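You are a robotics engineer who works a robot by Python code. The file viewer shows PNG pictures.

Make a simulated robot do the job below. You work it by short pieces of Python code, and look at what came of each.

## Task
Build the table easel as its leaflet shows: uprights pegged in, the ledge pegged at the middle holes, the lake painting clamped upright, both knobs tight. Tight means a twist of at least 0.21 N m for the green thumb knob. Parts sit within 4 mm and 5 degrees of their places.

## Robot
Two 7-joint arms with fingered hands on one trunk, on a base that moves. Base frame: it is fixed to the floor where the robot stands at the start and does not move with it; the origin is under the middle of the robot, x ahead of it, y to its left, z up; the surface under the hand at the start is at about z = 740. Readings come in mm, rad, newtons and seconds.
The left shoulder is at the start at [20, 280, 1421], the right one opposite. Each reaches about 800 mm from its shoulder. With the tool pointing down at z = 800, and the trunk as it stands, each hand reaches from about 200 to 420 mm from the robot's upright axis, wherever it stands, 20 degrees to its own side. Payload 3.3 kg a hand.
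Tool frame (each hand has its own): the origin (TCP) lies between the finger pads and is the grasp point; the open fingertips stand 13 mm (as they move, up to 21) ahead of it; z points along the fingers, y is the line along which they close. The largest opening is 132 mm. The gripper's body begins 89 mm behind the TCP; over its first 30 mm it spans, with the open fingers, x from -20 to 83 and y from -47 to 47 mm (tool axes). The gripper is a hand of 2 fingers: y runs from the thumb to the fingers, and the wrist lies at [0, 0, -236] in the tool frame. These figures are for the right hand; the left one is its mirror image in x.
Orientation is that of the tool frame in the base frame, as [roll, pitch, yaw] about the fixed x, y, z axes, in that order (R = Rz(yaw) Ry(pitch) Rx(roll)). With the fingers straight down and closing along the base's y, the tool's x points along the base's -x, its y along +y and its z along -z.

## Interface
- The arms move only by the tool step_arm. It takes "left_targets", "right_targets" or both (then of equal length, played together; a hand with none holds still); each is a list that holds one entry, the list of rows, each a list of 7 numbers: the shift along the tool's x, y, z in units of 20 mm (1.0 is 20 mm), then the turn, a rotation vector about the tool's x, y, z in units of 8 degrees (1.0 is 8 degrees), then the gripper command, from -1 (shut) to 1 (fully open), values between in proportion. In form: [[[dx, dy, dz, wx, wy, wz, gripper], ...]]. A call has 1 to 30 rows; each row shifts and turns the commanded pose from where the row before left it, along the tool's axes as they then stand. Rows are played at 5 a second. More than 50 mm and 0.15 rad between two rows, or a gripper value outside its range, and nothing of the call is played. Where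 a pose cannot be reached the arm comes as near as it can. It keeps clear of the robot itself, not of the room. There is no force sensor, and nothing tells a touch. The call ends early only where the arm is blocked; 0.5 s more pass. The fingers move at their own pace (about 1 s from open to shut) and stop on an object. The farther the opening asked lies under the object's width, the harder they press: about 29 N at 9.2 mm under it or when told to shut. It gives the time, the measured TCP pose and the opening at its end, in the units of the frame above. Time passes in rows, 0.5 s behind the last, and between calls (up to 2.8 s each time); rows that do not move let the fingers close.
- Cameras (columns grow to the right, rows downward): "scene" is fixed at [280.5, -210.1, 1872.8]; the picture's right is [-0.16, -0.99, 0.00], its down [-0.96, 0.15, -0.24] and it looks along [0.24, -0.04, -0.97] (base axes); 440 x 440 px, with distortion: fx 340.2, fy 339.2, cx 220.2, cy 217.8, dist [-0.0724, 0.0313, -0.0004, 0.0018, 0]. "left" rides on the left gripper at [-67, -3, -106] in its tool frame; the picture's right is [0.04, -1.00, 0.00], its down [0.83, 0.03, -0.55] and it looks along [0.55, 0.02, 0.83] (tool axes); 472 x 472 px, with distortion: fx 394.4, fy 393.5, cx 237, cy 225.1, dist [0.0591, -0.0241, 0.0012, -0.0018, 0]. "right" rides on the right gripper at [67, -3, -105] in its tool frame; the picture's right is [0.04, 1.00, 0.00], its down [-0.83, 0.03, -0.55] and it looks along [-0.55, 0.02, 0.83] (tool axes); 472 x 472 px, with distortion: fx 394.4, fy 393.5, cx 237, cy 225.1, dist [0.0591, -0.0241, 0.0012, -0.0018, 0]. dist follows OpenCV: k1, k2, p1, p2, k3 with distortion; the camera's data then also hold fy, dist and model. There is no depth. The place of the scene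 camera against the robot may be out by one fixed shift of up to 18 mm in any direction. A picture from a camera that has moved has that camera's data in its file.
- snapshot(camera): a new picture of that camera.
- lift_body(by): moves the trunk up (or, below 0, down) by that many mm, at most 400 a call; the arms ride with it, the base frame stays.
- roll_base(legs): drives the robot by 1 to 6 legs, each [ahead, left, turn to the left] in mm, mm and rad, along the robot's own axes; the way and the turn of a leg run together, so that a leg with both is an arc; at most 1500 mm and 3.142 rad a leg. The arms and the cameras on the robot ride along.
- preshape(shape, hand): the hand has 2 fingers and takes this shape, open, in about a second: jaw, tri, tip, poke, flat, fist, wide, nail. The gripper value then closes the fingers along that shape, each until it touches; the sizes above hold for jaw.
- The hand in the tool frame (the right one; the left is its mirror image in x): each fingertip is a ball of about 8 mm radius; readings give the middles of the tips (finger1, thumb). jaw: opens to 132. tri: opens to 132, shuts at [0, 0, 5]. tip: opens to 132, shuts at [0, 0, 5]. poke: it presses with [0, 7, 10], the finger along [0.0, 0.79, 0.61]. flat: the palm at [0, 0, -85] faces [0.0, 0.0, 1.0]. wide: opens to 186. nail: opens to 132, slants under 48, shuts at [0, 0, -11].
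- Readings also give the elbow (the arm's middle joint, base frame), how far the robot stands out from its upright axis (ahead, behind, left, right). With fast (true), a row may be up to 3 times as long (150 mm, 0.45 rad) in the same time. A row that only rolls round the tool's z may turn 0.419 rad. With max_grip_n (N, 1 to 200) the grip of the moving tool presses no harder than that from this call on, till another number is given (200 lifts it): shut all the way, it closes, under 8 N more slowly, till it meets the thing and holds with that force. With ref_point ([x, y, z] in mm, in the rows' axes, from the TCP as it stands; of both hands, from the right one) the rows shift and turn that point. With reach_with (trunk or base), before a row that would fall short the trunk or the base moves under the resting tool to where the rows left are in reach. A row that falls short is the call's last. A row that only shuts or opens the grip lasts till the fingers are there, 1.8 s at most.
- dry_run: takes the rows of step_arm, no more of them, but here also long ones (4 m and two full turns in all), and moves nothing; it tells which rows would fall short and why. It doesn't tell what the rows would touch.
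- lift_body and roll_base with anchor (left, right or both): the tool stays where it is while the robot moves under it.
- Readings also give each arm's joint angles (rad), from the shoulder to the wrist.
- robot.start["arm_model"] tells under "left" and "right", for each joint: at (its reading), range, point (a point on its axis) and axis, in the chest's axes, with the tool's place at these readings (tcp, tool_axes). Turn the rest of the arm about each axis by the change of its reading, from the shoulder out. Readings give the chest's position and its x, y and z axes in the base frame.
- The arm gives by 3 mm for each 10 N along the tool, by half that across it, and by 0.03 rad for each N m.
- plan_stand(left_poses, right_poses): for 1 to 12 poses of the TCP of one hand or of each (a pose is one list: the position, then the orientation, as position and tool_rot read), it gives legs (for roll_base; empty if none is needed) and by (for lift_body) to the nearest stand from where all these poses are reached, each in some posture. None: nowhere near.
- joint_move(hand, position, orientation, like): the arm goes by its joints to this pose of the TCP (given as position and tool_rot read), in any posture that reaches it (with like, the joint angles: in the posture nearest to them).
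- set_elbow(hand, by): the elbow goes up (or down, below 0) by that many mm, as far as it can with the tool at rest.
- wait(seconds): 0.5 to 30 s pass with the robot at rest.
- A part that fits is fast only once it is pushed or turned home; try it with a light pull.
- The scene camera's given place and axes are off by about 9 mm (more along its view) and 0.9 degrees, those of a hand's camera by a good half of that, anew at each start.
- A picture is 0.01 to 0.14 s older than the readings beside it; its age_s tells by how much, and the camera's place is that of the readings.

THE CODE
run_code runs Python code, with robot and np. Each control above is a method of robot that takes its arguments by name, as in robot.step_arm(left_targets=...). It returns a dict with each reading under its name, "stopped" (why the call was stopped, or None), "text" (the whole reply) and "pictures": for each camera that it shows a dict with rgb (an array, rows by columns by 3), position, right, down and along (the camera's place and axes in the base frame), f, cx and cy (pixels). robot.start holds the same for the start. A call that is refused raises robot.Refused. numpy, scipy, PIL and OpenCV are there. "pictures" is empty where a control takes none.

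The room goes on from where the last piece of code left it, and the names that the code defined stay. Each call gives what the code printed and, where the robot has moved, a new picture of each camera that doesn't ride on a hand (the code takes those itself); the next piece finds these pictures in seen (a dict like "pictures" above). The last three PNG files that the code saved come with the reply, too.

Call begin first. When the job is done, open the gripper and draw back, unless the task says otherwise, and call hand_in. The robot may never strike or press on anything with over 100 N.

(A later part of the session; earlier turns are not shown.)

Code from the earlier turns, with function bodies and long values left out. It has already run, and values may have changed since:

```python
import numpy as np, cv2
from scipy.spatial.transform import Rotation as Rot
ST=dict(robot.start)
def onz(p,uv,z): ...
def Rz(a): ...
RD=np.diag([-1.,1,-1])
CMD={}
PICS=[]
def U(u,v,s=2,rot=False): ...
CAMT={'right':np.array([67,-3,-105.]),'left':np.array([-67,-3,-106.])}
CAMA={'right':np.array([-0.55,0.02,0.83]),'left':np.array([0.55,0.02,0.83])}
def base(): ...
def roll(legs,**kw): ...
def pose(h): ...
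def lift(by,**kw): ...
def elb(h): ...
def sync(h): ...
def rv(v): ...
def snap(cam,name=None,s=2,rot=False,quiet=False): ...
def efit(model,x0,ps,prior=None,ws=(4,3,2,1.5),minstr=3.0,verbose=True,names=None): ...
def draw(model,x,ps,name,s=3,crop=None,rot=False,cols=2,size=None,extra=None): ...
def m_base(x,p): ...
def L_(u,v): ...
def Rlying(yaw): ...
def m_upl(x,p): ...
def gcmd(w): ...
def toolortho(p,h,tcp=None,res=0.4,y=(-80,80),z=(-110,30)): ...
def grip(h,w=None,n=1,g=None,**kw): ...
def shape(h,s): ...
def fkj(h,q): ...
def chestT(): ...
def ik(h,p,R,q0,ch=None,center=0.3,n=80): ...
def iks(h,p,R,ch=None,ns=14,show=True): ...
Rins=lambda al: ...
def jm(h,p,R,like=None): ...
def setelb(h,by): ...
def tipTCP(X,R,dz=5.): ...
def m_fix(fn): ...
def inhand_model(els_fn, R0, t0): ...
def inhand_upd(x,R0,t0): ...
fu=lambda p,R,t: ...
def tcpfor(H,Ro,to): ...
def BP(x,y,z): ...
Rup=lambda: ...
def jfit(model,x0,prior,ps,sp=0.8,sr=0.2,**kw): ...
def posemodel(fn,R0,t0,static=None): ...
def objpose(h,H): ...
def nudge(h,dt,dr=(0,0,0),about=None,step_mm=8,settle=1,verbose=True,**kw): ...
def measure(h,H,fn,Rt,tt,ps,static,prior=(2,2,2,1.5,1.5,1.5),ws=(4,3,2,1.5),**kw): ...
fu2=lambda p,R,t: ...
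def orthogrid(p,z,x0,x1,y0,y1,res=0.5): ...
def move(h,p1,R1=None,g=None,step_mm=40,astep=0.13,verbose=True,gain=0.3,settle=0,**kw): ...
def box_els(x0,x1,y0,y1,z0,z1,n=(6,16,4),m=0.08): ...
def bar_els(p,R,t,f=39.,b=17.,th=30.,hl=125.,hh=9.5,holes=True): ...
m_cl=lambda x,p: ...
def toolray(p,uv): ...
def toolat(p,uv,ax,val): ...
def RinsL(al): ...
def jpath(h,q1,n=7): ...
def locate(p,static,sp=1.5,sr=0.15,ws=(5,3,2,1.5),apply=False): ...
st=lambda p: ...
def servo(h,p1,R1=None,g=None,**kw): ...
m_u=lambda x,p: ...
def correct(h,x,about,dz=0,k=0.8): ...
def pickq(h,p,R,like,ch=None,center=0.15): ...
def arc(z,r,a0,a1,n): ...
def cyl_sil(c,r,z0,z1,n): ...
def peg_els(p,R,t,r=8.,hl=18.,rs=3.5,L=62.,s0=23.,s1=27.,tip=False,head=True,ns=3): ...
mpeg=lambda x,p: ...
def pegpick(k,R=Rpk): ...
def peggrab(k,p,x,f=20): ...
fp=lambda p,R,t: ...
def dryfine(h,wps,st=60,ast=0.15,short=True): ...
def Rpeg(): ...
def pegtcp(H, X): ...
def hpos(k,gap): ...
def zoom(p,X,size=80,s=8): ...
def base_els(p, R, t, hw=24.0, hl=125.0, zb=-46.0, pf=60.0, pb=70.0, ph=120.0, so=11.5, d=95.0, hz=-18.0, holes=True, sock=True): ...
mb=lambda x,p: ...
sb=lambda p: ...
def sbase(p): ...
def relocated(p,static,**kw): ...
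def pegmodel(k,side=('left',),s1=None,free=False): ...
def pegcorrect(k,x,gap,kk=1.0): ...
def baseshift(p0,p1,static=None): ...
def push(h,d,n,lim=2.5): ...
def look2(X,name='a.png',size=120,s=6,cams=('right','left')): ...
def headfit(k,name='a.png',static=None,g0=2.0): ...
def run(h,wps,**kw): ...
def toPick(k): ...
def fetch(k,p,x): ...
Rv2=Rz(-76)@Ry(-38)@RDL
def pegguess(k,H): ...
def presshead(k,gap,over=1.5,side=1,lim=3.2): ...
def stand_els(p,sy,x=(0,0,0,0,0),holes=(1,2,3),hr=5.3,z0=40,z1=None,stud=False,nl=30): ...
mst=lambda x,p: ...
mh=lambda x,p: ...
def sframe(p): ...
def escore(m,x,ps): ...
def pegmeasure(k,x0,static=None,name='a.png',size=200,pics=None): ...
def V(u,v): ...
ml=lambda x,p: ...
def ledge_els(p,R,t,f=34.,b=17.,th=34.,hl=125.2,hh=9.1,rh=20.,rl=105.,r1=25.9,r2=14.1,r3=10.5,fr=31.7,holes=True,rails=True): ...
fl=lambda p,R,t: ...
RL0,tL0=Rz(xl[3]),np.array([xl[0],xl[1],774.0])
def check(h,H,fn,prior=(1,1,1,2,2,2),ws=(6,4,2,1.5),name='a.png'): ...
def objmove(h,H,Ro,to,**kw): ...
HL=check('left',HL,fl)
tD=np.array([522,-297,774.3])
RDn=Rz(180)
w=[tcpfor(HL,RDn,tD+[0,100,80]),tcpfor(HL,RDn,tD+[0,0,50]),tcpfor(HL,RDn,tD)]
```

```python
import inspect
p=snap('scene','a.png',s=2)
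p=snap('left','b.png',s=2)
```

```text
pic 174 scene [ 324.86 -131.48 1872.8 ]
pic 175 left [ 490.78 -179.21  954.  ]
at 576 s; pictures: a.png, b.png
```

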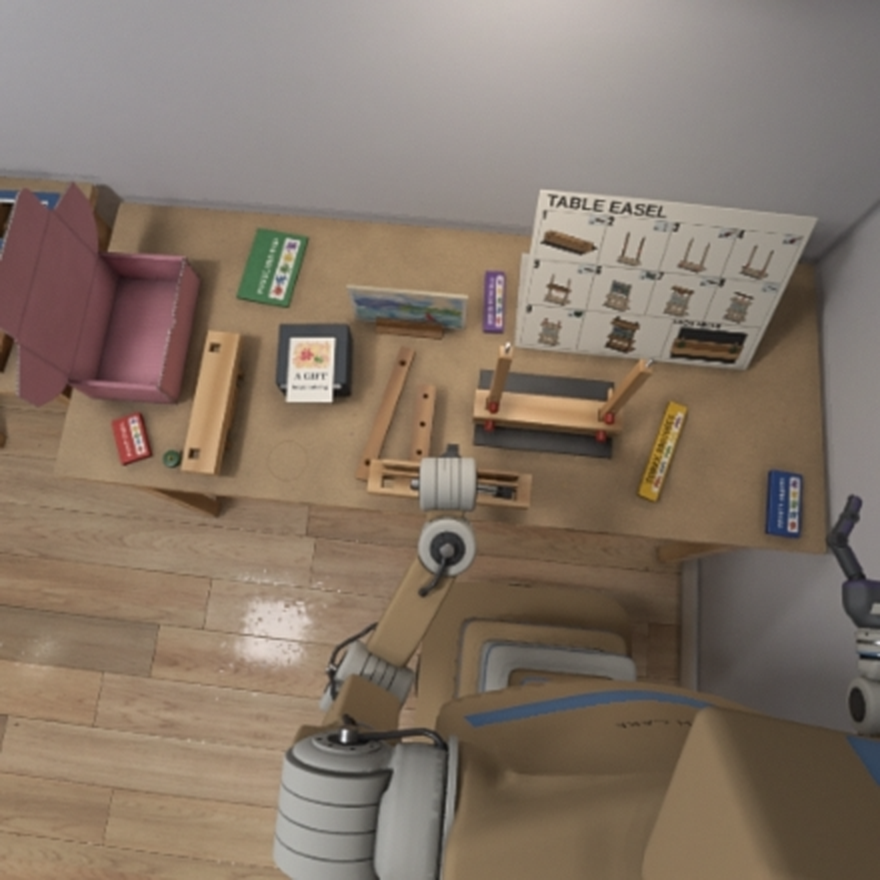

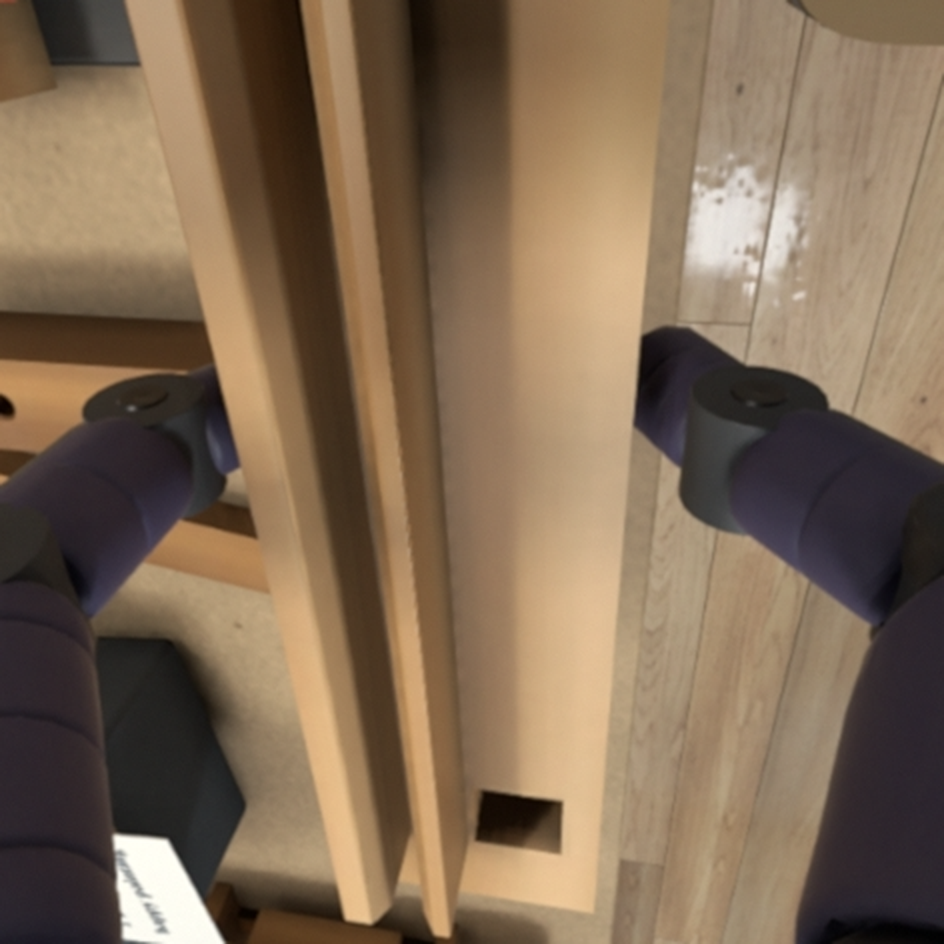

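```python
ps=PICS[174]
for uv in [(640,495),(657,500),(670,403),(688,407)]:
    print(uv, onz(ps,U(*uv,2,False),755) if True else None)
print(dryfine('left',w,st=48))
run('left',w[:2])
HL=check('left',HL,fl)
print(objpose('left',HL))
p=snap('scene','b.png',s=2)
```

```text
(640, 495) [ 536.37 -443.44  755.  ]
(657, 500) [ 530.7  -472.17  755.  ]
(670, 403) [ 702.57 -490.63  755.  ]
(688, 407) [ 698.54 -522.07  755.  ]
[2, 5, 7] every row is in reach
left at [ 530.09 -298.7   816.8 ] err [-0.27  2.07 -2.5 ] [0.   0.04 0.1 ] gap 46.1 elb [ 305. -111. 1068.] t 579.0
[0.422, -0.117, -0.653, 1.225, -0.637, -1.463, 1.292]
fit n 66 med px 0.17 
 x [-0.25  0.04 -0.03 -0.26 -0.05  0.02] 
 sd [0.22 0.05 0.09 0.14 0.07 0.02]
(array([[-1.  , -0.  , -0.01],
       [ 0.  , -1.  ,  0.  ],
       [-0.01,  0.  ,  1.  ]]), array([ 522.23, -299.29,  826.79]))
pic 177 scene [ 324.86 -131.48 1872.8 ]
at 579 s; pictures: scene, a.png, b.png
```

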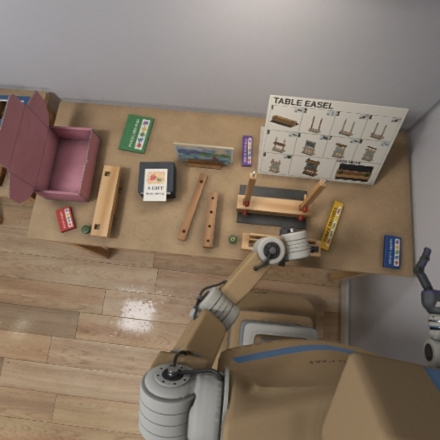

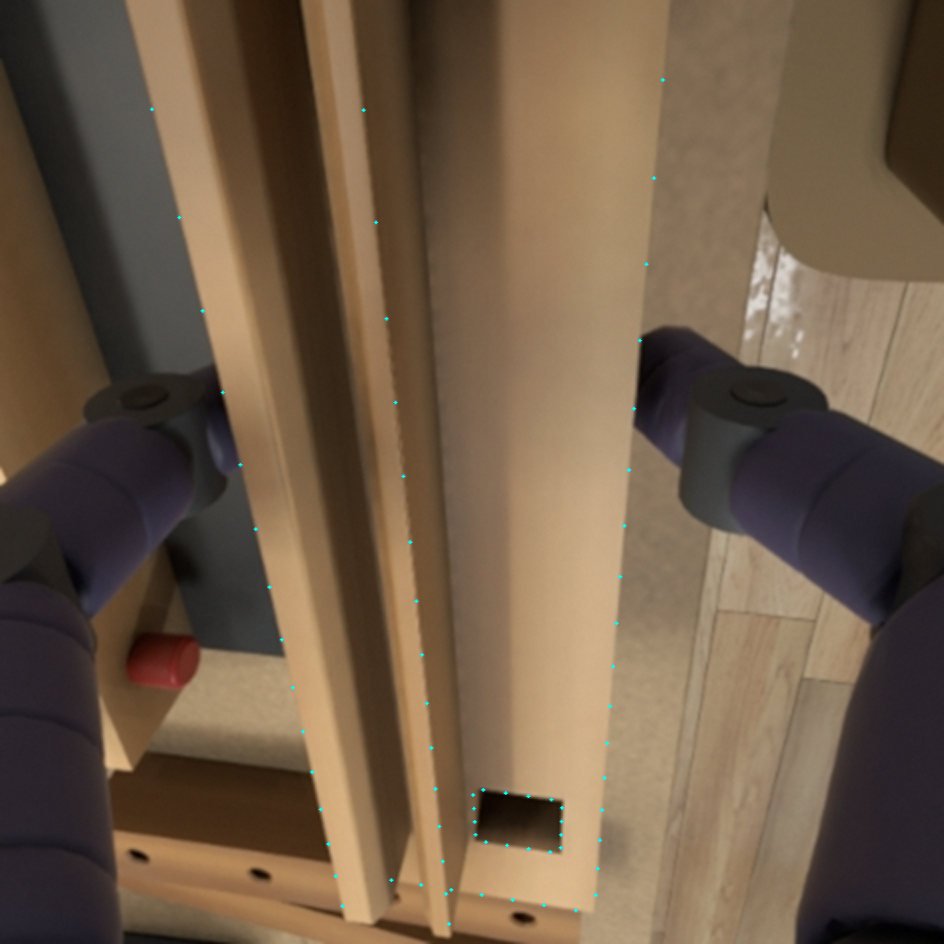

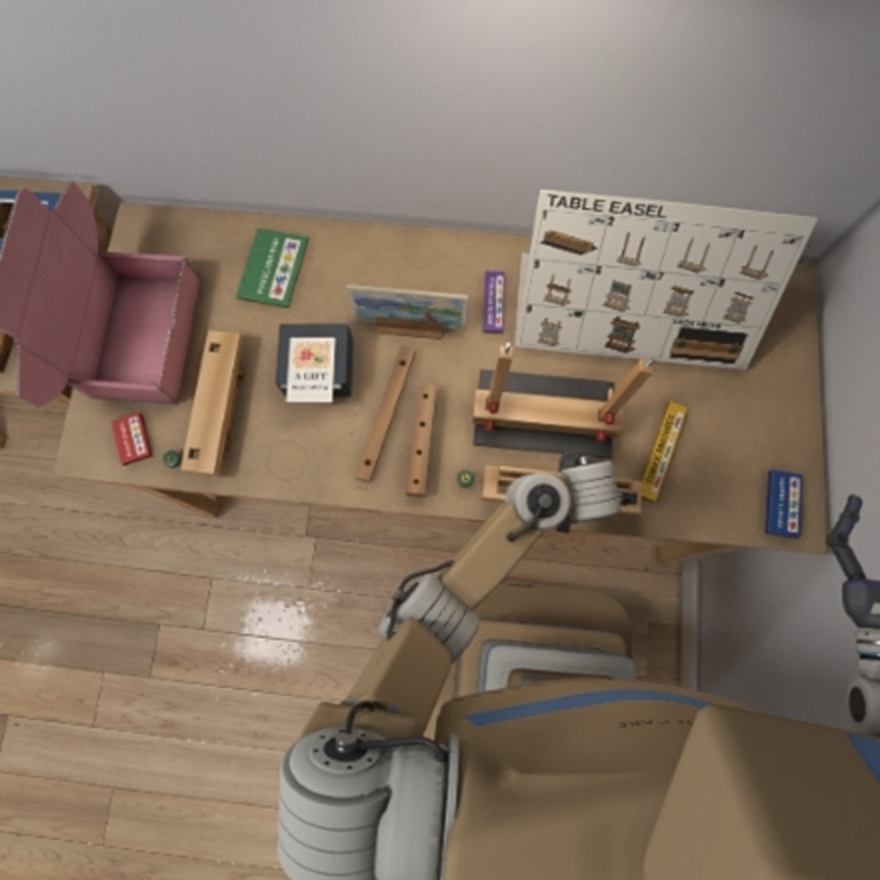

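```python
tD=np.array([522,-296,774.3]); RDn=Rz(180)
objmove('left',HL,RDn,tD+[0,0,12],step_mm=15,settle=1)
print(objpose('left',HL))
objmove('left',HL,RDn,tD+[0,0,2],step_mm=5,settle=1)
print(objpose('left',HL))
push('left',[0,0,-1.2],2,lim=1.5)
print(objpose('left',HL))
HL=check('left',HL,fl)
print(objpose('left',HL))
```

```text
left at [ 530.01 -294.89  777.1 ] err [-0.21 -0.49 -0.83] [-0.01  0.13  0.19] gap 46.1 elb [ 313. -107. 1077.] t 580.0
(array([[-1., -0., -0.],
       [ 0., -1., -0.],
       [-0., -0.,  1.]]), array([ 522.18, -295.49,  787.11]))
left at [ 531.06 -294.93  768.1 ] err [-1.25 -0.46 -1.83] [0.1  0.13 0.19] gap 46.1 elb [ 319. -107. 1078.] t 580.9
(array([[-1., -0., -0.],
       [ 0., -1.,  0.],
       [-0.,  0.,  1.]]), array([ 523.23, -295.5 ,  778.11]))
pos [ 530.03 -294.58  765.9 ] lag [ 0.15 -0.67 -0.28] gap 46.1
pos [ 531.89 -295.74  764.7 ] lag [-1.71  0.49 -0.28] gap 46.1
(array([[-1., -0., -0.],
       [ 0., -1.,  0.],
       [-0.,  0.,  1.]]), array([ 524.06, -296.32,  774.71]))
fit n 65 med px 0.17 
 x [ 0.27 -0.14  0.24  0.1   0.08  0.01] 
 sd [0.23 0.05 0.09 0.14 0.08 0.02]
(array([[-1., -0., -0.],
       [ 0., -1.,  0.],
       [-0.,  0.,  1.]]), array([ 523.99, -296.06,  774.46]))
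at 582 s; pictures: scene, a.png
```

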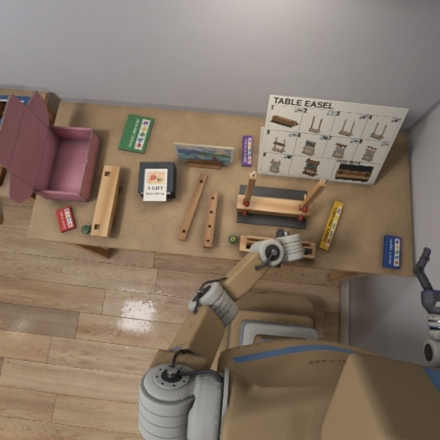

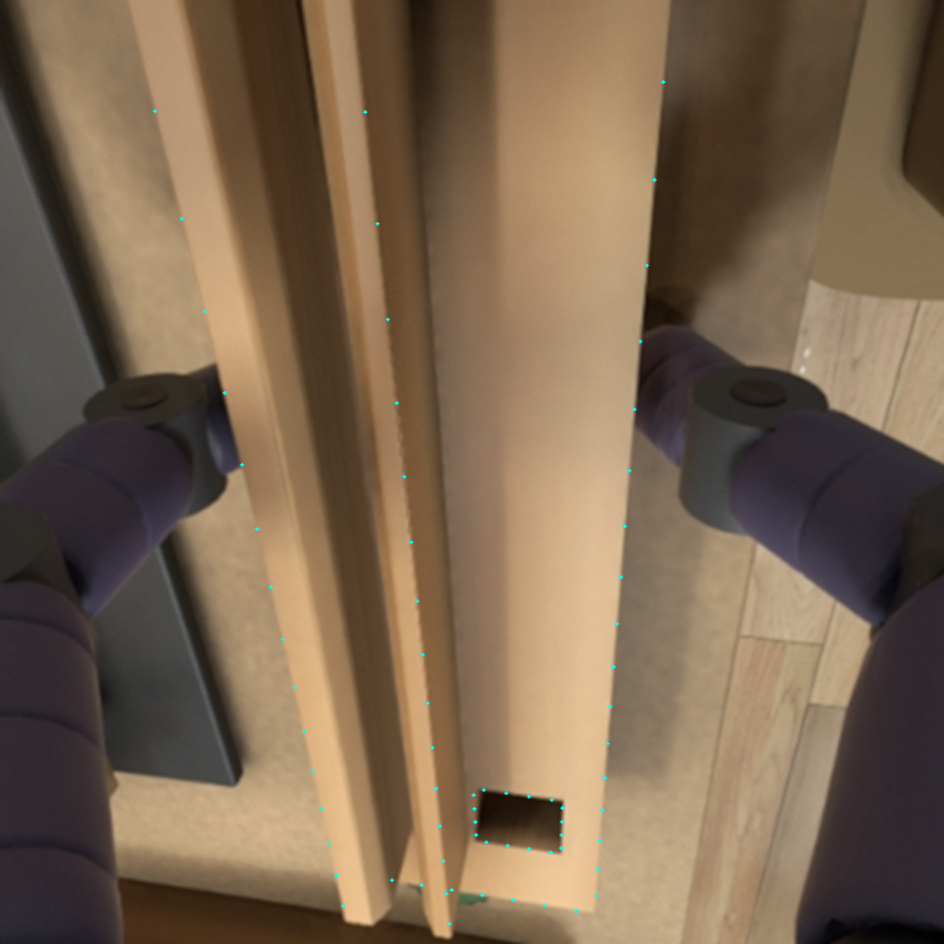

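```python
push('left',[0,0,-1.0],1,lim=1.5)
grip('left',56,n=2)
grip('left',72,n=2)
p=snap('left',quiet=True)
Ro,to=objpose('left',HL)
m=posemodel(fl,RDn,tD); x=efit(m,np.r_[to-tD,0,0,0]*[1,1,0,0,0,0],[p],prior=[3,3,.3,.1,.1,2],ws=(6,4,2,1.5))
draw(m,x,[p],'a.png',s=2,cols=1)
tLd=tD+x[:3]; RLd=rv(np.radians(x[3:]))@RDn
p0,R0=CMD['left']
move('left',p0+[0,0,80],step_mm=20)
p=snap('left','b.png')
```

```text
pos [ 529.8 -293.3  764.7] lag [ 0.38 -1.95 -1.28] gap 46.1
left gap 55.5 [[-0.3, 35.3, 5.2], [0.7, -35.9, 4.2]] pos [ 529.55 -293.15  764.4 ]
left gap 71.1 [[-0.2, 43.5, 5.2], [0.5, -45.5, 4.2]] pos [ 529.55 -293.15  764.4 ]
fit n 65 med px 0.15 
 x [ 0.28  2.28  0.19  0.06  0.11 -0.17] 
 sd [0.03 0.21 0.08 0.06 0.08 0.03]
left at [ 530.16 -293.51  843.7 ] err [ 0.02 -1.74 -0.28] [ 0.42 -0.14 -0.16] gap 71.2 elb [ 335. -116. 1095.] t 586.6
pic 180 left [ 508.4  -353.34  950.4 ]
at 587 s; pictures: scene, a.png, b.png
```

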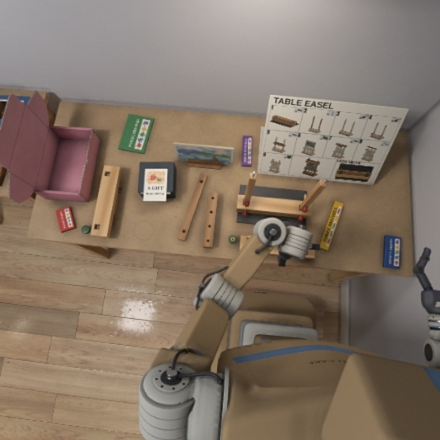

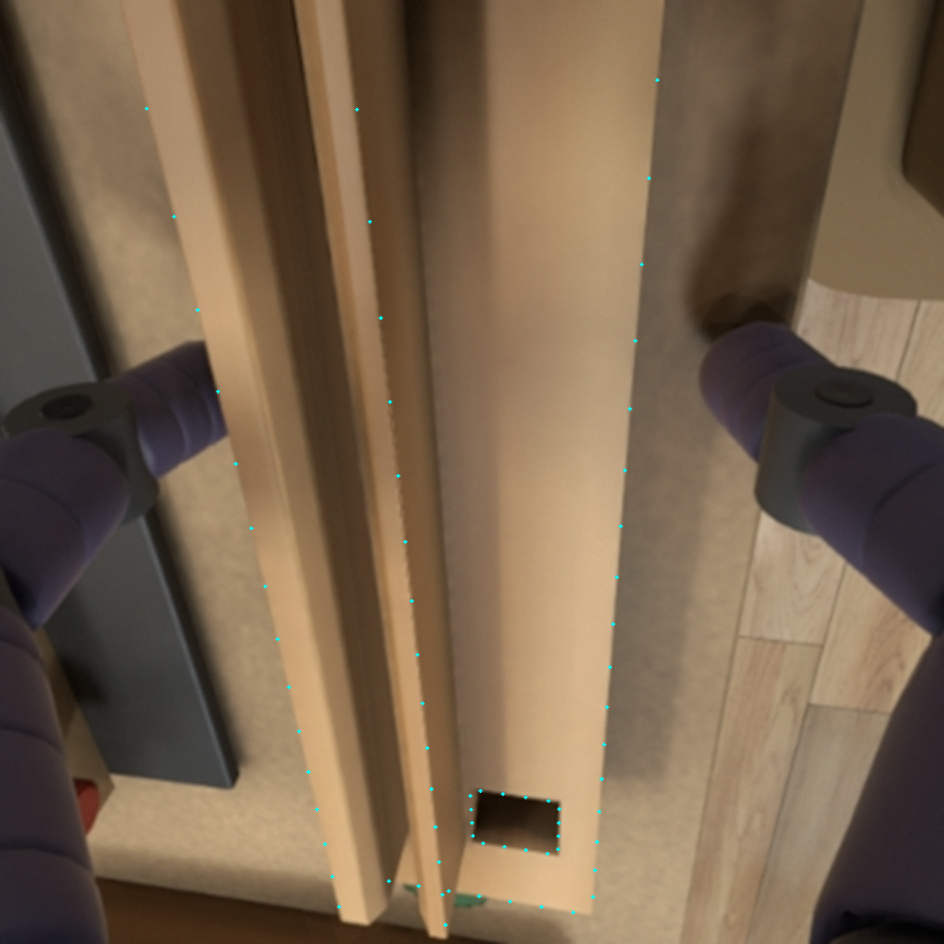

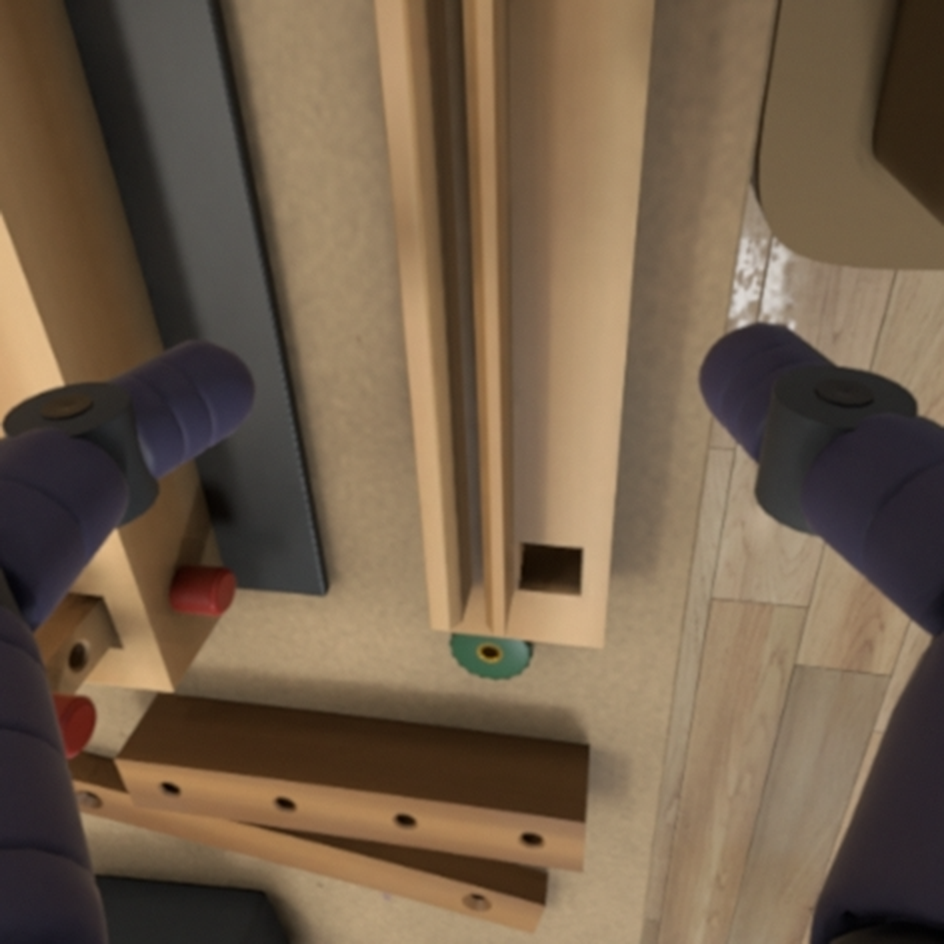

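```python
def Rfin(a):  # right hand, camera at +y, wrist leaning to -y
    a=np.radians(a); return np.array([[0,np.cos(a),np.sin(a)],[1,0,0],[0,np.sin(a),-np.cos(a)]]).T
Rg=Rz(180)@Rfin(8)
for bx,by in [(200,0),(260,0),(260,80),(300,-60),(320,20)]:
    print('=== base',bx,by)
    for nm,pp,RR,cz in [('pick',[531,-294,760],Rg,1330),('turned',[520,-294,850],Rfin(8),1400),('high',[662,-272,1090],Rfin(8),1478),('low',[662,-272,858],Rfin(8),1478),('low2',[662,-272,858],Rfin(8),1350)]:
        print(nm); o=iks('right',pp,RR,ch=[bx+2,by,cz],ns=8,show=False)
        for q,m,el in o[:2]: print('   ',q.round(2),'m %.2f'%m,el.round(0))
```

```text
=== base 200 0
pick
    [ 0.15  0.18 -0.15  1.36 -0.7  -1.48 -2.33] m 0.52 [ 288. -326. 1051.]
    [ 1.06  0.46 -1.94  1.29 -0.99 -0.37 -0.72] m 0.48 [ 451. -385. 1191.]
turned
    [ 0.93  0.75 -1.65  1.45 -0.9  -0.27  2.14] m 0.57 [ 403. -457. 1262.]
    [ 0.12 -0.1   0.5   1.47 -0.83 -1.6   0.35] m 0.30 [ 278. -263. 1115.]
high
    [ 1.55  0.49 -1.98  1.17 -1.08  0.25  2.31] m 0.38 [ 487. -392. 1465.]
    [ 0.6  -0.09  0.26  1.35 -0.2  -1.96  0.02] m 0.05 [ 405. -261. 1256.]
low
low2
    [ 1.25  0.34 -1.89  0.75 -1.    0.21  2.07] m 0.47 [ 485. -350. 1256.]
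    [ 0.58  0.    0.26  0.97 -0.51 -1.57  0.29] m 0.41 [ 401. -287. 1124.]
=== base 260 0
pick
    [-0.08  0.18 -0.11  1.61 -0.65 -1.52 -2.37] m 0.48 [ 285. -327. 1043.]
    [ 1.01  0.56 -1.94  1.55 -1.   -0.53 -0.59] m 0.47 [ 493. -411. 1185.]
turned
    [ 0.82  0.87 -1.62  1.69 -0.86 -0.41  2.19] m 0.61 [ 429. -484. 1259.]
    [-0.1  -0.11  0.11  1.71  0.76 -1.63 -0.88] m 0.29 [ 277. -250. 1110.]
high
    [ 1.56  0.67 -1.94  1.57 -1.09  0.08  2.48] m 0.38 [ 522. -439. 1467.]
low
    [ 0.95  0.18 -2.1   0.43 -0.66  0.34  2.11] m 0.40 [ 506. -308. 1299.]
    [ 0.46 -0.02  0.23  0.69 -0.05 -1.16 -0.15] m 0.38 [ 431. -279. 1231.]
low2
    [ 1.21  0.58 -1.78  1.26 -1.01 -0.05  2.23] m 0.46 [ 517. -416. 1256.]
    [ 0.32 -0.09  0.27  1.4  -0.22 -1.73 -0.01] m 0.28 [ 397. -259. 1085.]
=== base 260 80
pick
    [ 0.97  0.79 -1.88  1.54 -0.9  -0.5  -0.86] m 0.57 [ 458. -386. 1198.]
    [-0.06  0.24  0.15  1.53 -0.97 -1.44 -2.32] m 0.50 [ 291. -273. 1049.]
turned
    [ 0.8   1.04 -1.61  1.6  -0.79 -0.25  1.98] m 0.68 [ 401. -435. 1282.]
    [ 0.   -0.07  0.39  1.61  0.73 -1.67 -1.12] m 0.33 [ 305. -189. 1110.]
high
    [ 1.57  0.83 -1.97  1.49 -1.09  0.14  2.25] m 0.38 [ 493. -396. 1470.]
low
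    [ 0.54  0.12  0.37  0.51 -0.08 -1.11 -0.3 ] m 0.47 [ 450. -243. 1247.]
    [ 0.93  0.26 -2.36  0.32 -0.44  0.6   2.23] m 0.20 [ 495. -255. 1292.]
low2
    [ 1.21  0.72 -1.79  1.17 -0.99  0.05  2.03] m 0.48 [ 497. -370. 1263.]
    [ 0.43  0.01  0.59  1.24 -0.74 -1.73  0.2 ] m 0.27 [ 421. -217. 1097.]
=== base 300 -60
pick
    [-0.15  0.21 -0.41  1.72 -0.32 -1.56 -2.38] m 0.45 [ 301. -388. 1044.]
    [ 1.    0.39 -2.01  1.63 -1.07 -0.61 -0.31] m 0.39 [ 546. -426. 1170.]
turned
    [ 0.74  0.77 -1.61  1.83 -0.91 -0.61  2.36] m 0.56 [ 472. -521. 1233.]
    [-0.27 -0.11 -0.12  1.84  0.77 -1.57 -0.68] m 0.29 [ 268. -303. 1115.]
high
    [ 1.52  0.6  -1.87  1.78 -1.13 -0.05  2.73] m 0.27 [ 572. -481. 1458.]
low
    [ 0.85  0.3  -1.63  0.81 -0.82 -0.17  1.98] m 0.64 [ 532. -397. 1289.]
    [ 0.25 -0.09  0.07  0.99 -0.11 -1.24  0.06] m 0.31 [ 417. -314. 1205.]
low2
    [ 1.17  0.54 -1.75  1.48 -1.04 -0.21  2.45] m 0.43 [ 559. -464. 1245.]
    [ 0.2  -0.06 -0.21  1.55  0.67 -1.77 -0.45] m 0.23 [ 404. -316. 1073.]
=== base 320 20
pick
    [-0.29  0.21 -0.03  1.79 -0.67 -1.49 -2.38] m 0.52 [ 285. -318. 1050.]
    [ 0.91  0.7  -1.92  1.75 -0.97 -0.7  -0.58] m 0.49 [ 520. -426. 1177.]
turned
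    [ 0.67  1.03 -1.6   1.86 -0.75 -0.51  2.12] m 0.65 [ 447. -493. 1264.]
    [-0.25 -0.15  0.2   1.85  0.86 -1.63 -1.08] m 0.26 [ 293. -222. 1114.]
high
    [ 1.55  0.86 -1.94  1.88 -1.09 -0.04  2.56] m 0.37 [ 548. -462. 1466.]
low
    [ 0.82  0.53 -1.63  0.96 -0.78 -0.13  1.91] m 0.69 [ 531. -381. 1297.]
    [ 0.23  0.15  0.1   0.98 -0.72 -1.16  0.54] m 0.56 [ 432. -306. 1207.]
low2
    [ 1.14  0.78 -1.74  1.58 -1.   -0.19  2.3 ] m 0.47 [ 542. -444. 1254.]
    [ 0.14 -0.15  0.36  1.67 -0.23 -1.81 -0.11] m 0.20 [ 406. -227. 1069.]
at 587 s; pictures: none, as the robot has not moved
```

```python
p0,R0=CMD['left']
wl=[([500,-280,900],R0),([470,-200,960],Rv2)]
print(dryfine('left',wl,st=48))
print(Rot.from_matrix(R0.T@Rv2).magnitude()*57.3)
```

```text
[2, 22] every row is in reach
163.89326054736964
at 587 s; pictures: scene
```

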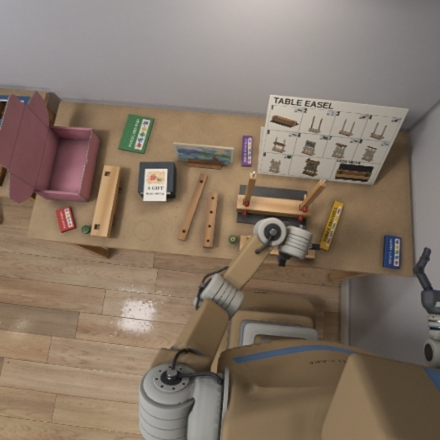

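```python
print(CAMA,CAMT)
def viewR(h,az,el,roll_):
    # tool orientation so that camera looks along (az, el); roll 0 = camera on top (picture upright)
    d=np.array([np.cos(np.radians(el))*np.cos(np.radians(az)),np.cos(np.radians(el))*np.sin(np.radians(az)),np.sin(np.radians(el))])
    a=np.array(CAMA[h],float); a/=np.linalg.norm(a)
    dn_t=np.array([0.83,0.03,-0.55]) if h=='left' else np.array([-0.83,0.03,-0.55]); dn_t-=a*(a@dn_t); dn_t/=np.linalg.norm(dn_t)
    dn=np.array([0,0,-1.]); dn-=d*(d@dn); dn/=np.linalg.norm(dn); dn=rv(d*np.radians(roll_))@dn
    return np.c_[np.cross(dn,d),dn,d]@np.c_[np.cross(dn_t,a),dn_t,a].T
def campose(h,c,az,el,roll_):
    R=viewR(h,az,el,roll_); return np.array(c,float)-R@CAMT[h],R
for rl in (0,90,135,180,225,270):
    pp,RR=campose('left',[530,-50,1020],-54,5,rl)
    print('roll',rl,'tcp',pp.round(0),'wrist',(pp-236*RR[:,2]).round(0))
    o=iks('left',pp,RR,ch=[262,70,1478],ns=10,show=False)
    for q,m,el in o[:2]: print('   ',q.round(2),'m %.2f'%m,el.round(0))
print(ST['left_joint angles'])
```

```text
{'right': array([-0.55,  0.02,  0.83]), 'left': array([0.55, 0.02, 0.83])} {'right': array([  67.,   -3., -105.]), 'left': array([ -67.,   -3., -106.])}
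roll 0 tcp [ 604. -151. 1034.] wrist [495.  -1. 887.]
roll 90 tcp [ 601. -153. 1031.] wrist [ 592.   83. 1014.]
roll 135 tcp [ 602. -153. 1029.] wrist [ 556.   67. 1104.]
    [ 0.66 -0.22 -1.63  0.68  0.01  0.29  0.02] m 0.18 [ 447.  260. 1258.]
    [ 0.52 -0.29 -0.98  0.58 -0.45  0.21 -0.64] m 0.11 [ 426.  246. 1250.]
roll 180 tcp [ 603. -152. 1028.] wrist [ 481.   16. 1141.]
    [ 0.59 -0.23 -1.73  0.99  0.27 -0.43 -0.69] m 0.17 [ 428.  258. 1246.]
    [ 0.31 -0.27 -1.23  1.    0.16 -0.34 -1.27] m 0.13 [ 370.  249. 1221.]
roll 225 tcp [ 605. -150. 1029.] wrist [ 410.  -40. 1103.]
roll 270 tcp [ 606. -150. 1030.] wrist [ 385.  -68. 1013.]
[0.548, -0.147, -0.571, 1.152, -1.255, -1.473, 1.836]
at 587 s; pictures: none, as the robot has not moved
```

```python
ppv,RLv=campose('left',[500,0,1020],-54,5,155)
print(ppv, ppv-236*RLv[:,2]); iks('left',ppv,RLv,ch=[272,10,1478],ns=10)
p0,R0=CMD['left']
print(Rot.from_matrix(R0.T@RLv).magnitude()*57.3)
wl=[([490,-270,900],R0),([470,-170,950],RLv)]
print(dryfine('left',wl,st=48))
iks('left',[470,-170,950],RLv,ns=10)
```

```text
[ 572.21 -102.19 1028.74] [ 495.56   97.05 1129.36]
  q [ 0.63  0.26 -1.75  1.48  0.18 -0.23 -0.32] margin 0.66 elbow [ 454.  338. 1243.]
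  q [ 0.14  0.14 -0.91  1.47 -0.37 -0.27 -0.9 ] margin 0.54 elbow [ 345.  309. 1192.]
132.24669205088378
[2, 18] left hand would fall short: row 2 (row 2: joint 5, 7 at its end (1 is at the shoulder); short by 13.0 mm and 0.0 rad; another posture of the arm reaches the last pose; with reach_with the robot looks for a place from which the rows are in reach)
  q [-0.01  0.9  -0.43  1.89 -0.71  0.18 -0.52] margin 0.62 elbow [ 188.  160. 1135.]
  q [ 0.69  1.16 -1.55  1.92 -0.04  0.24 -0.29] margin 0.59 elbow [ 255.  194. 1214.]
at 587 s; pictures: scene
```

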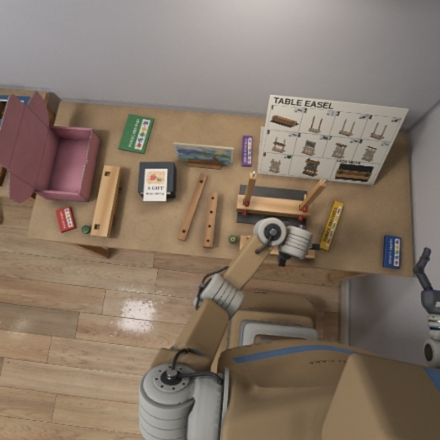

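```python
p0,R0=CMD['left']
wl=[([500,-280,900],R0),([470,-200,960],Rv2),([470,-170,950],RLv)]
t=dryfine('left',wl,st=48); print(t)
if 'every row' in t:
    run('left',wl)
print(ST['left_joint angles'],elb('left'))
```

```text
[2, 22, 28] every row is in reach
left at [ 468.24 -169.51  951.2 ] err [ 1.76 -0.49 -1.2 ] [ 0.08  0.07 -0.32] gap 71.8 elb [ 285.  195. 1239.] t 595.9
[1.054, 1.141, -2.058, 1.96, 0.199, 0.215, -0.211]
[1.054, 1.141, -2.058, 1.96, 0.199, 0.215, -0.211] [ 285.47  194.58 1238.7 ]
at 596 s; pictures: scene
```

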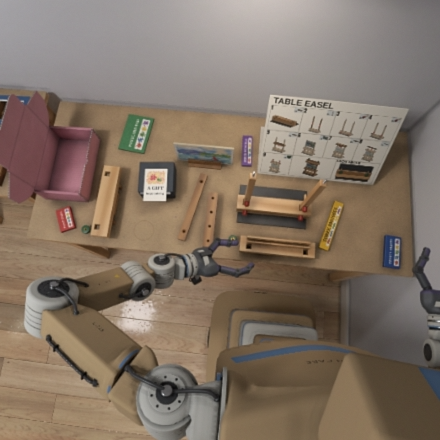

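```python
b,hd=base()
d=Rz(-hd)[:2,:2]@(np.array([150,10])-b)
roll([[float(d[0]),float(d[1]),float(np.radians(-hd))]]); sync('left'); sync('right')
print(pose('left')[0],pose('right')[0],ST['right_joint angles'],elb('right'))
pR=np.array([420,-294,930.])
q=pickq('right',pR,Rg,[0.97,0.79,-1.88,1.54,-0.9,-0.5,-0.86])
jpath('right',q)
print(dryfine('right',[(pR,Rg)],st=48))
```

```text
base T (array([150.16,   6.37]), np.float64(0.2468720036770904)) stands out [369.0, 309.0, 605.0, 376.0]
[470.74 173.71 950.8 ] [ 500.62 -306.18 1067.4 ] [-0.752, 0.106, 0.068, 2.353, 0.026, -0.033, 1.693] [  -6.32 -310.   1090.1 ]
q [ 1.71  0.62 -2.22  2.21 -1.18 -0.24 -0.04] err 0.0 margin 0.29 elbow [ 419. -421. 1338.]
tcp / wrist / elbow
 [[ 496. -303. 1069.  260. -303. 1069.  -10. -306. 1089.]
 [ 525.  -90. 1176.  333. -212. 1110.   96. -319. 1040.]
 [ 426.   69. 1233.  350. -140. 1153.  209. -334. 1037.]
 [ 300.  126. 1169.  339. -107. 1164.  309. -352. 1076.]
 [ 257.   66. 1031.  344. -120. 1147.  384. -372. 1149.]
 [ 320.  -90.  926.  377. -176. 1138.  421. -396. 1241.]
 [ 420. -294.  930.  420. -261. 1164.  419. -421. 1338.]]
[14] right hand would fall short: row 4, 5, 6, 7, 8, 9, 10, 11, 12, 13, 14 (row 4: the arm would meet the robot's body; short by 11.0 mm and 0.14 rad; another posture of the arm reaches the last pose; with reach_with the robot looks for a place from which the rows
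at 598 s; pictures: scene
```

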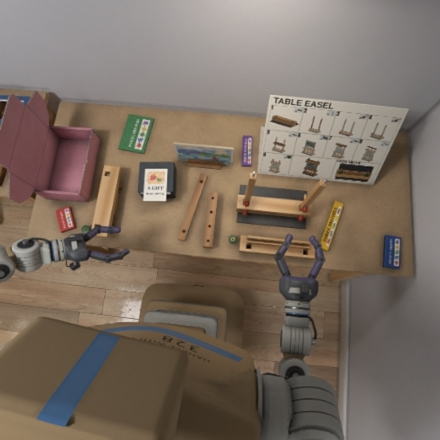

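```python
setelb('right',150)
print(ST['right_joint angles'],elb('right'))
pR=np.array([500,-294,930.])
for mid in ([([530,-300,1000],Rins(45)),([510,-294,950],RD@np.eye(3))],[([520,-300,1000],Rins(45)),(pR,Rg)],[(pR,Rg)]):
    print(dryfine('right',mid,st=48))
print(Rins(45),Rins(90),RD)
```

```text
None [-0.154, 0.932, -1.25, 2.344, 1.368, -0.068, 1.749] [ 152. -493. 1122.] (array([ 0.34, -0.12, -0.4 ]), array([-0.04,  0.12, -0.06]))
[-0.154, 0.932, -1.25, 2.344, 1.368, -0.068, 1.749] [ 152.39 -492.62 1122.5 ]
[6, 27] right hand would fall short: row 6, 8, 9, 10, 11, 12, 13, 14, 15, 16, 17, 18, 19, 20, 21, 22, 23, 24, 25, 26, 27 (row 6: joint 4 at its end (1 is at the shoulder); short by 10.0 mm and 0.105 rad; another posture of the arm reaches the last pose; with reach_wit
[6, 18] right hand would fall short: row 4, 16, 17, 18 (row 4: joint 4 at its end (1 is at the shoulder); short by 4.0 mm and 0.07 rad; another posture of the arm reaches the last pose; with reach_with the robot looks for a place from which the rows are in reach)
[14] right hand would fall short: row 4, 5, 6, 7, 8, 9, 10, 11, 12, 13, 14 (row 4: the arm would meet the robot's body; short by 9.0 mm and 0.14 rad; another posture of the arm reaches the last pose; with reach_with the robot looks for a place from which the rows a
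[[ 0.71 -0.    0.71]
 [-0.   -1.    0.  ]
 [ 0.71 -0.   -0.71]] [[ 1. -0.  0.]
 [-0. -1.  0.]
 [ 0.  0. -1.]] [[-1.  0.  0.]
 [ 0.  1.  0.]
 [ 0.  0. -1.]]
at 600 s; pictures: scene
```

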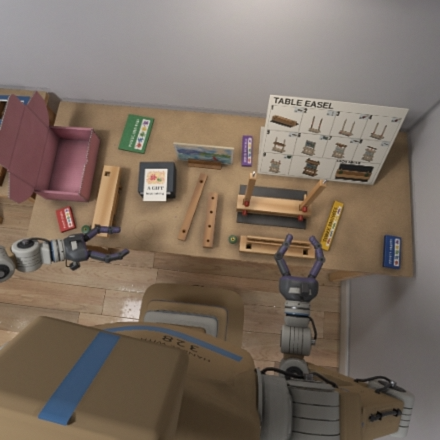

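```python
pR=np.array([525,-294,860.])
for mid in ([([540,-300,930],Rins(0)),([540,-300,880],Rins(45)),(pR,Rg)],[([540,-300,930],Rins(15)),(pR,Rg)],[([540,-300,930],Rins(0)),([540,-300,870],Rins(45)),([540,-300,860],Rins(90)),(pR,Rg)]):
    print(dryfine('right',mid,st=48))
```

```text
[3, 9, 21] every row is in reach
[3, 16] right hand would fall short: row 11, 12, 13, 14, 15, 16 (row 11: the arm would meet the robot's body; short by 4.0 mm and 0.105 rad; another posture of the arm reaches the last pose; with reach_with the robot looks for a place from which the rows are in reach)
[3, 9, 15, 26] every row is in reach
at 600 s; pictures: scene
```

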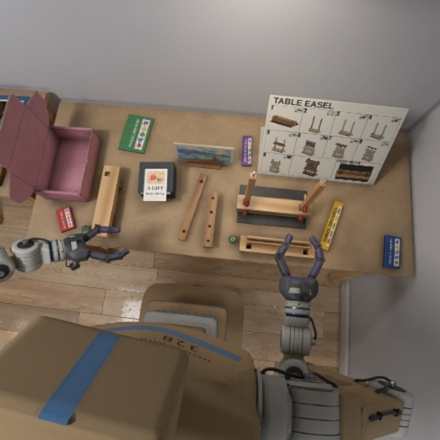

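```python
run('right',[([540,-300,930],Rins(0)),([540,-300,880],Rins(45)),(pR,Rg)])
grip('right',80,n=2,max_grip_n=200)
print(elb('right'))
p=snap('right',quiet=True)
m=posemodel(fl,RLd,tLd); x=efit(m,np.zeros(6),[p],prior=[4,4,.5,.2,.2,1],ws=(8,5,3,2,1.5))
draw(m,x,[p],'a.png',s=2,cols=1)
```

```text
right at [ 523.37 -291.68  862.3 ] err [ 1.63 -2.32 -2.3 ] [-0.26 -0.09 -0.45] gap 40.0 elb [ 278. -334. 1054.] t 607.6
[0.293, 0.246, -0.473, 1.642, 0.675, -1.927, 2.889]
right gap 77.6 [[0.3, 47.4, 4.7], [0.2, -47.7, 4.2]] pos [ 523.76 -291.58  862.3 ]
[ 276.07 -332.41 1054.1 ]
fit n 70 med px 0.12 
 x [ 0.74 -0.72  1.18  0.1   0.3   0.09] 
 sd [0.04 0.26 0.29 0.14 0.15 0.04]
at 609 s; pictures: scene, a.png
```

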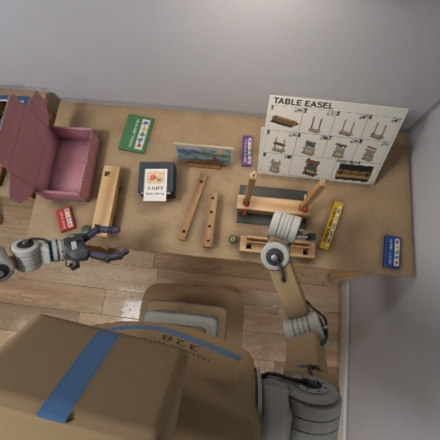

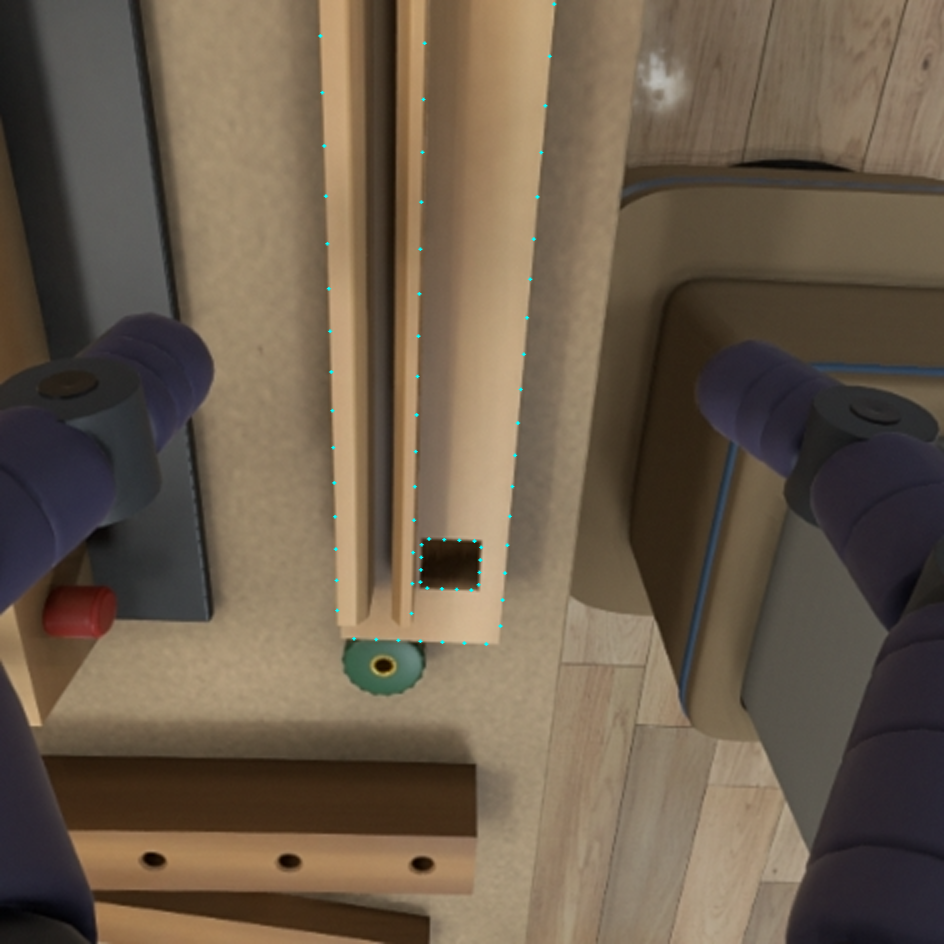

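```python
R0v=Rz(180)@Rfin(0)
move('right',[515,-294,860],R0v); print(ST['right_joint angles'])
move('right',[515,-294,860],R0v@Rz(-20),astep=0.3); print(ST['right_joint angles'])
```

```text
right at [ 514.55 -295.46  860.7 ] err [ 0.45  1.46 -0.7 ] [-0.06  0.21 -0.06] gap 77.7 elb [ 262. -321. 1047.] t 609.5
[0.223, 0.182, -0.276, 1.688, 0.707, -1.93, 2.707]
right at [ 514.6  -292.55  860.4 ] err [ 0.4  -1.45 -0.4 ] [ 0.1  -0.12 -0.23] gap 77.7 elb [ 257. -311. 1045.] t 610.2
[0.211, 0.155, -0.227, 1.696, 0.593, -1.922, 2.419]
at 610 s; pictures: scene
```

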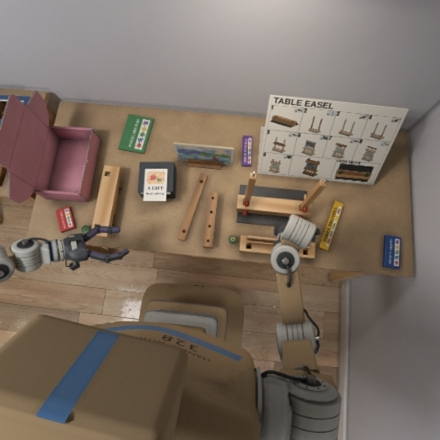

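```python
for a in (-90,-160,-220):
    run('right',[([515,-294,860],R0v@Rz(a))],astep=0.3)
setelb('right',100)
```

```text
right at [ 516.39 -293.43  861.  ] err [-1.39 -0.57 -1.  ] [ 0.26  0.06 -0.13] gap 77.7 elb [ 251. -288. 1041.] t 611.6
[0.182, 0.061, -0.04, 1.719, 0.197, -1.897, 1.41]
right at [ 514.26 -293.99  859.6 ] err [ 0.74 -0.01  0.4 ] [ 0.01  0.03 -0.09] gap 77.7 elb [ 252. -268. 1041.] t 613.1
[0.183, -0.038, 0.154, 1.721, -0.202, -1.894, 0.396]
right at [ 513.26 -291.77  860.7 ] err [ 1.74 -2.23 -0.7 ] [ 0.03  0.14 -0.08] gap 77.7 elb [ 262. -243. 1042.] t 614.3
[0.229, -0.138, 0.347, 1.702, -0.613, -1.923, -0.433]
None [0.321, 0.288, -0.522, 1.614, 1.157, -2.005, -1.368] [ 280. -345. 1058.] (array([-0.43, -0.03,  0.21]), array([0.11, 0.17, 0.06]))
at 616 s; pictures: scene
```

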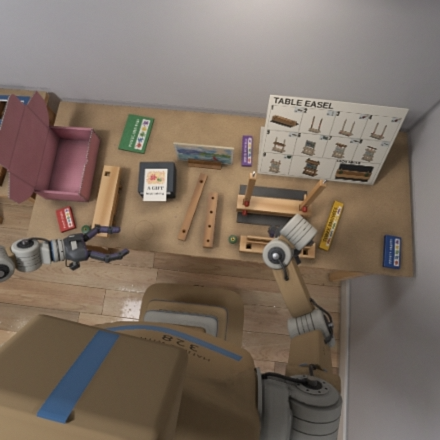

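```python
setelb('right',-17)
lift(150,anchor='right'); sync('left'); sync('right')
print(ST['right_joint angles'],elb('right'))
```

```text
None [0.239, 0.197, -0.314, 1.674, 0.78, -1.939, -1.169] [ 266. -325. 1047.] (array([-0.59, -0.59,  0.31]), array([-0.07, -0.06,  0.17]))
chest [ 153.17    5.92 1469.4 ] L [ 470.37  175.89 1100.8 ] R [ 514.72 -292.21  859.4 ]
[0.271, -0.122, 0.162, 1.052, 0.536, -1.255, -1.335] [ 273.15 -245.78 1197.7 ]
at 620 s; pictures: scene
```

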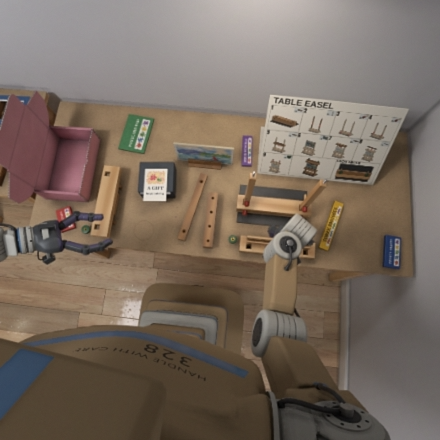

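```python
setelb('right',110)
print(pose('right')[0])
```

```text
None [0.534, 0.396, -0.733, 0.88, -0.984, -0.789, 0.689] [ 330. -369. 1245.] (array([-0.57,  0.99, -0.1 ]), array([ 0.  , -0.  ,  0.11]))
[ 515.29 -293.2   859.5 ]
at 622 s; pictures: scene
```

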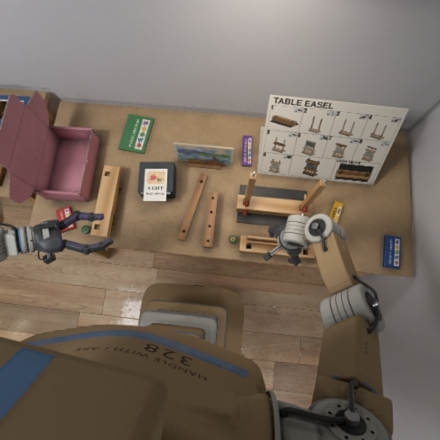

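```python
for a in (-290,-360):
    run('right',[([515,-294,860],R0v@Rz(a))],astep=0.3)
setelb('right',60)
b,hd=base()
roll([[110,0,0]],anchor='right'); sync('left'); sync('right')
print(ST['right_joint angles'],elb('right'),pose('right')[0],pose('left')[0])
```

```text
right at [ 516.21 -294.71  858.7 ] err [-1.21  0.71  1.3 ] [ 0.09  0.03 -0.33] gap 77.7 elb [ 356. -377. 1267.] t 623.7
[0.691, 0.447, -1.14, 0.878, -0.986, -0.538, -0.265]
right at [ 514.68 -294.81  861.2 ] err [ 0.32  0.81 -1.2 ] [ 0.06 -0.21  0.05] gap 77.7 elb [ 377. -377. 1290.] t 625.1
[0.843, 0.457, -1.539, 0.918, -0.92, -0.314, -1.227]
None [1.157, 0.339, -2.405, 1.059, -0.545, 0.047, -0.637] [ 418. -353. 1342.] (array([ 0.64,  0.16, -1.34]), array([-0.02, -0.03,  0.32]))
base T (array([259.56,   3.73]), np.float64(0.18957622416400888)) stands out [368.0, 300.0, 606.0, 486.0]
[1.131, 0.525, -2.412, 1.536, -0.492, -0.346, -0.579] [ 509.42 -402.11 1337.5 ] [ 514.87 -293.93  862.6 ] [ 580.24  175.03 1100.8 ]
at 630 s; pictures: scene
```

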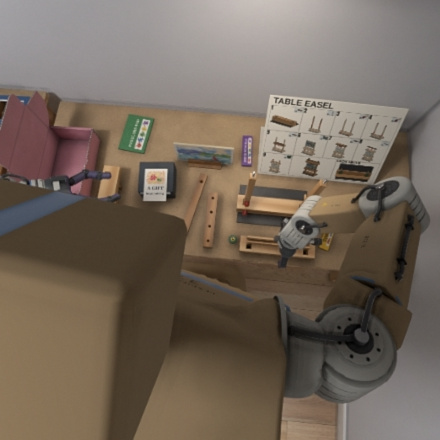

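```python
move('right',[529,-294,815],Rg,settle=1)
p=snap('right',quiet=True)
m=posemodel(fl,RLd,tLd); x=efit(m,np.zeros(6),[p],prior=[4,4,.3,.1,.1,1],ws=(8,5,3,2,1.5))
draw(m,x,[p],'a.png',s=2,cols=1)
tL2=tLd+x[:3]; RL2=rv(np.radians(x[3:]))@RLd
yaw=np.degrees(np.arctan2(RL2[1,0],RL2[0,0]))-180; yaw=(yaw+180)%360-180
Rg2=Rz(yaw)@Rg
cL=tL2+RL2@[-8.5,0,-14.5]
pg=cL-5*Rg2[:,2]
print(tL2,yaw,pg,dryfine('right',[(pg,Rg2)],st=20))
print(ST['right_joint angles'])
```

```text
right at [ 529.57 -292.84  813.7 ] err [-0.57 -1.16  1.3 ] [-0.09 -0.09  0.18] gap 77.7 elb [ 499. -353. 1292.] t 630.7
fit n 70 med px 0.20 
 x [ 1.85 -1.48 -0.01  0.01  0.08 -0.04] 
 sd [0.03 0.21 0.17 0.08 0.09 0.03]
[ 524.14 -295.2   774.48] -0.20467126866867602 [ 532.59 -294.51  764.9 ] [3] every row is in reach
[0.949, 0.346, -2.295, 1.182, -0.632, -0.33, -0.606]
at 631 s; pictures: scene, a.png
```

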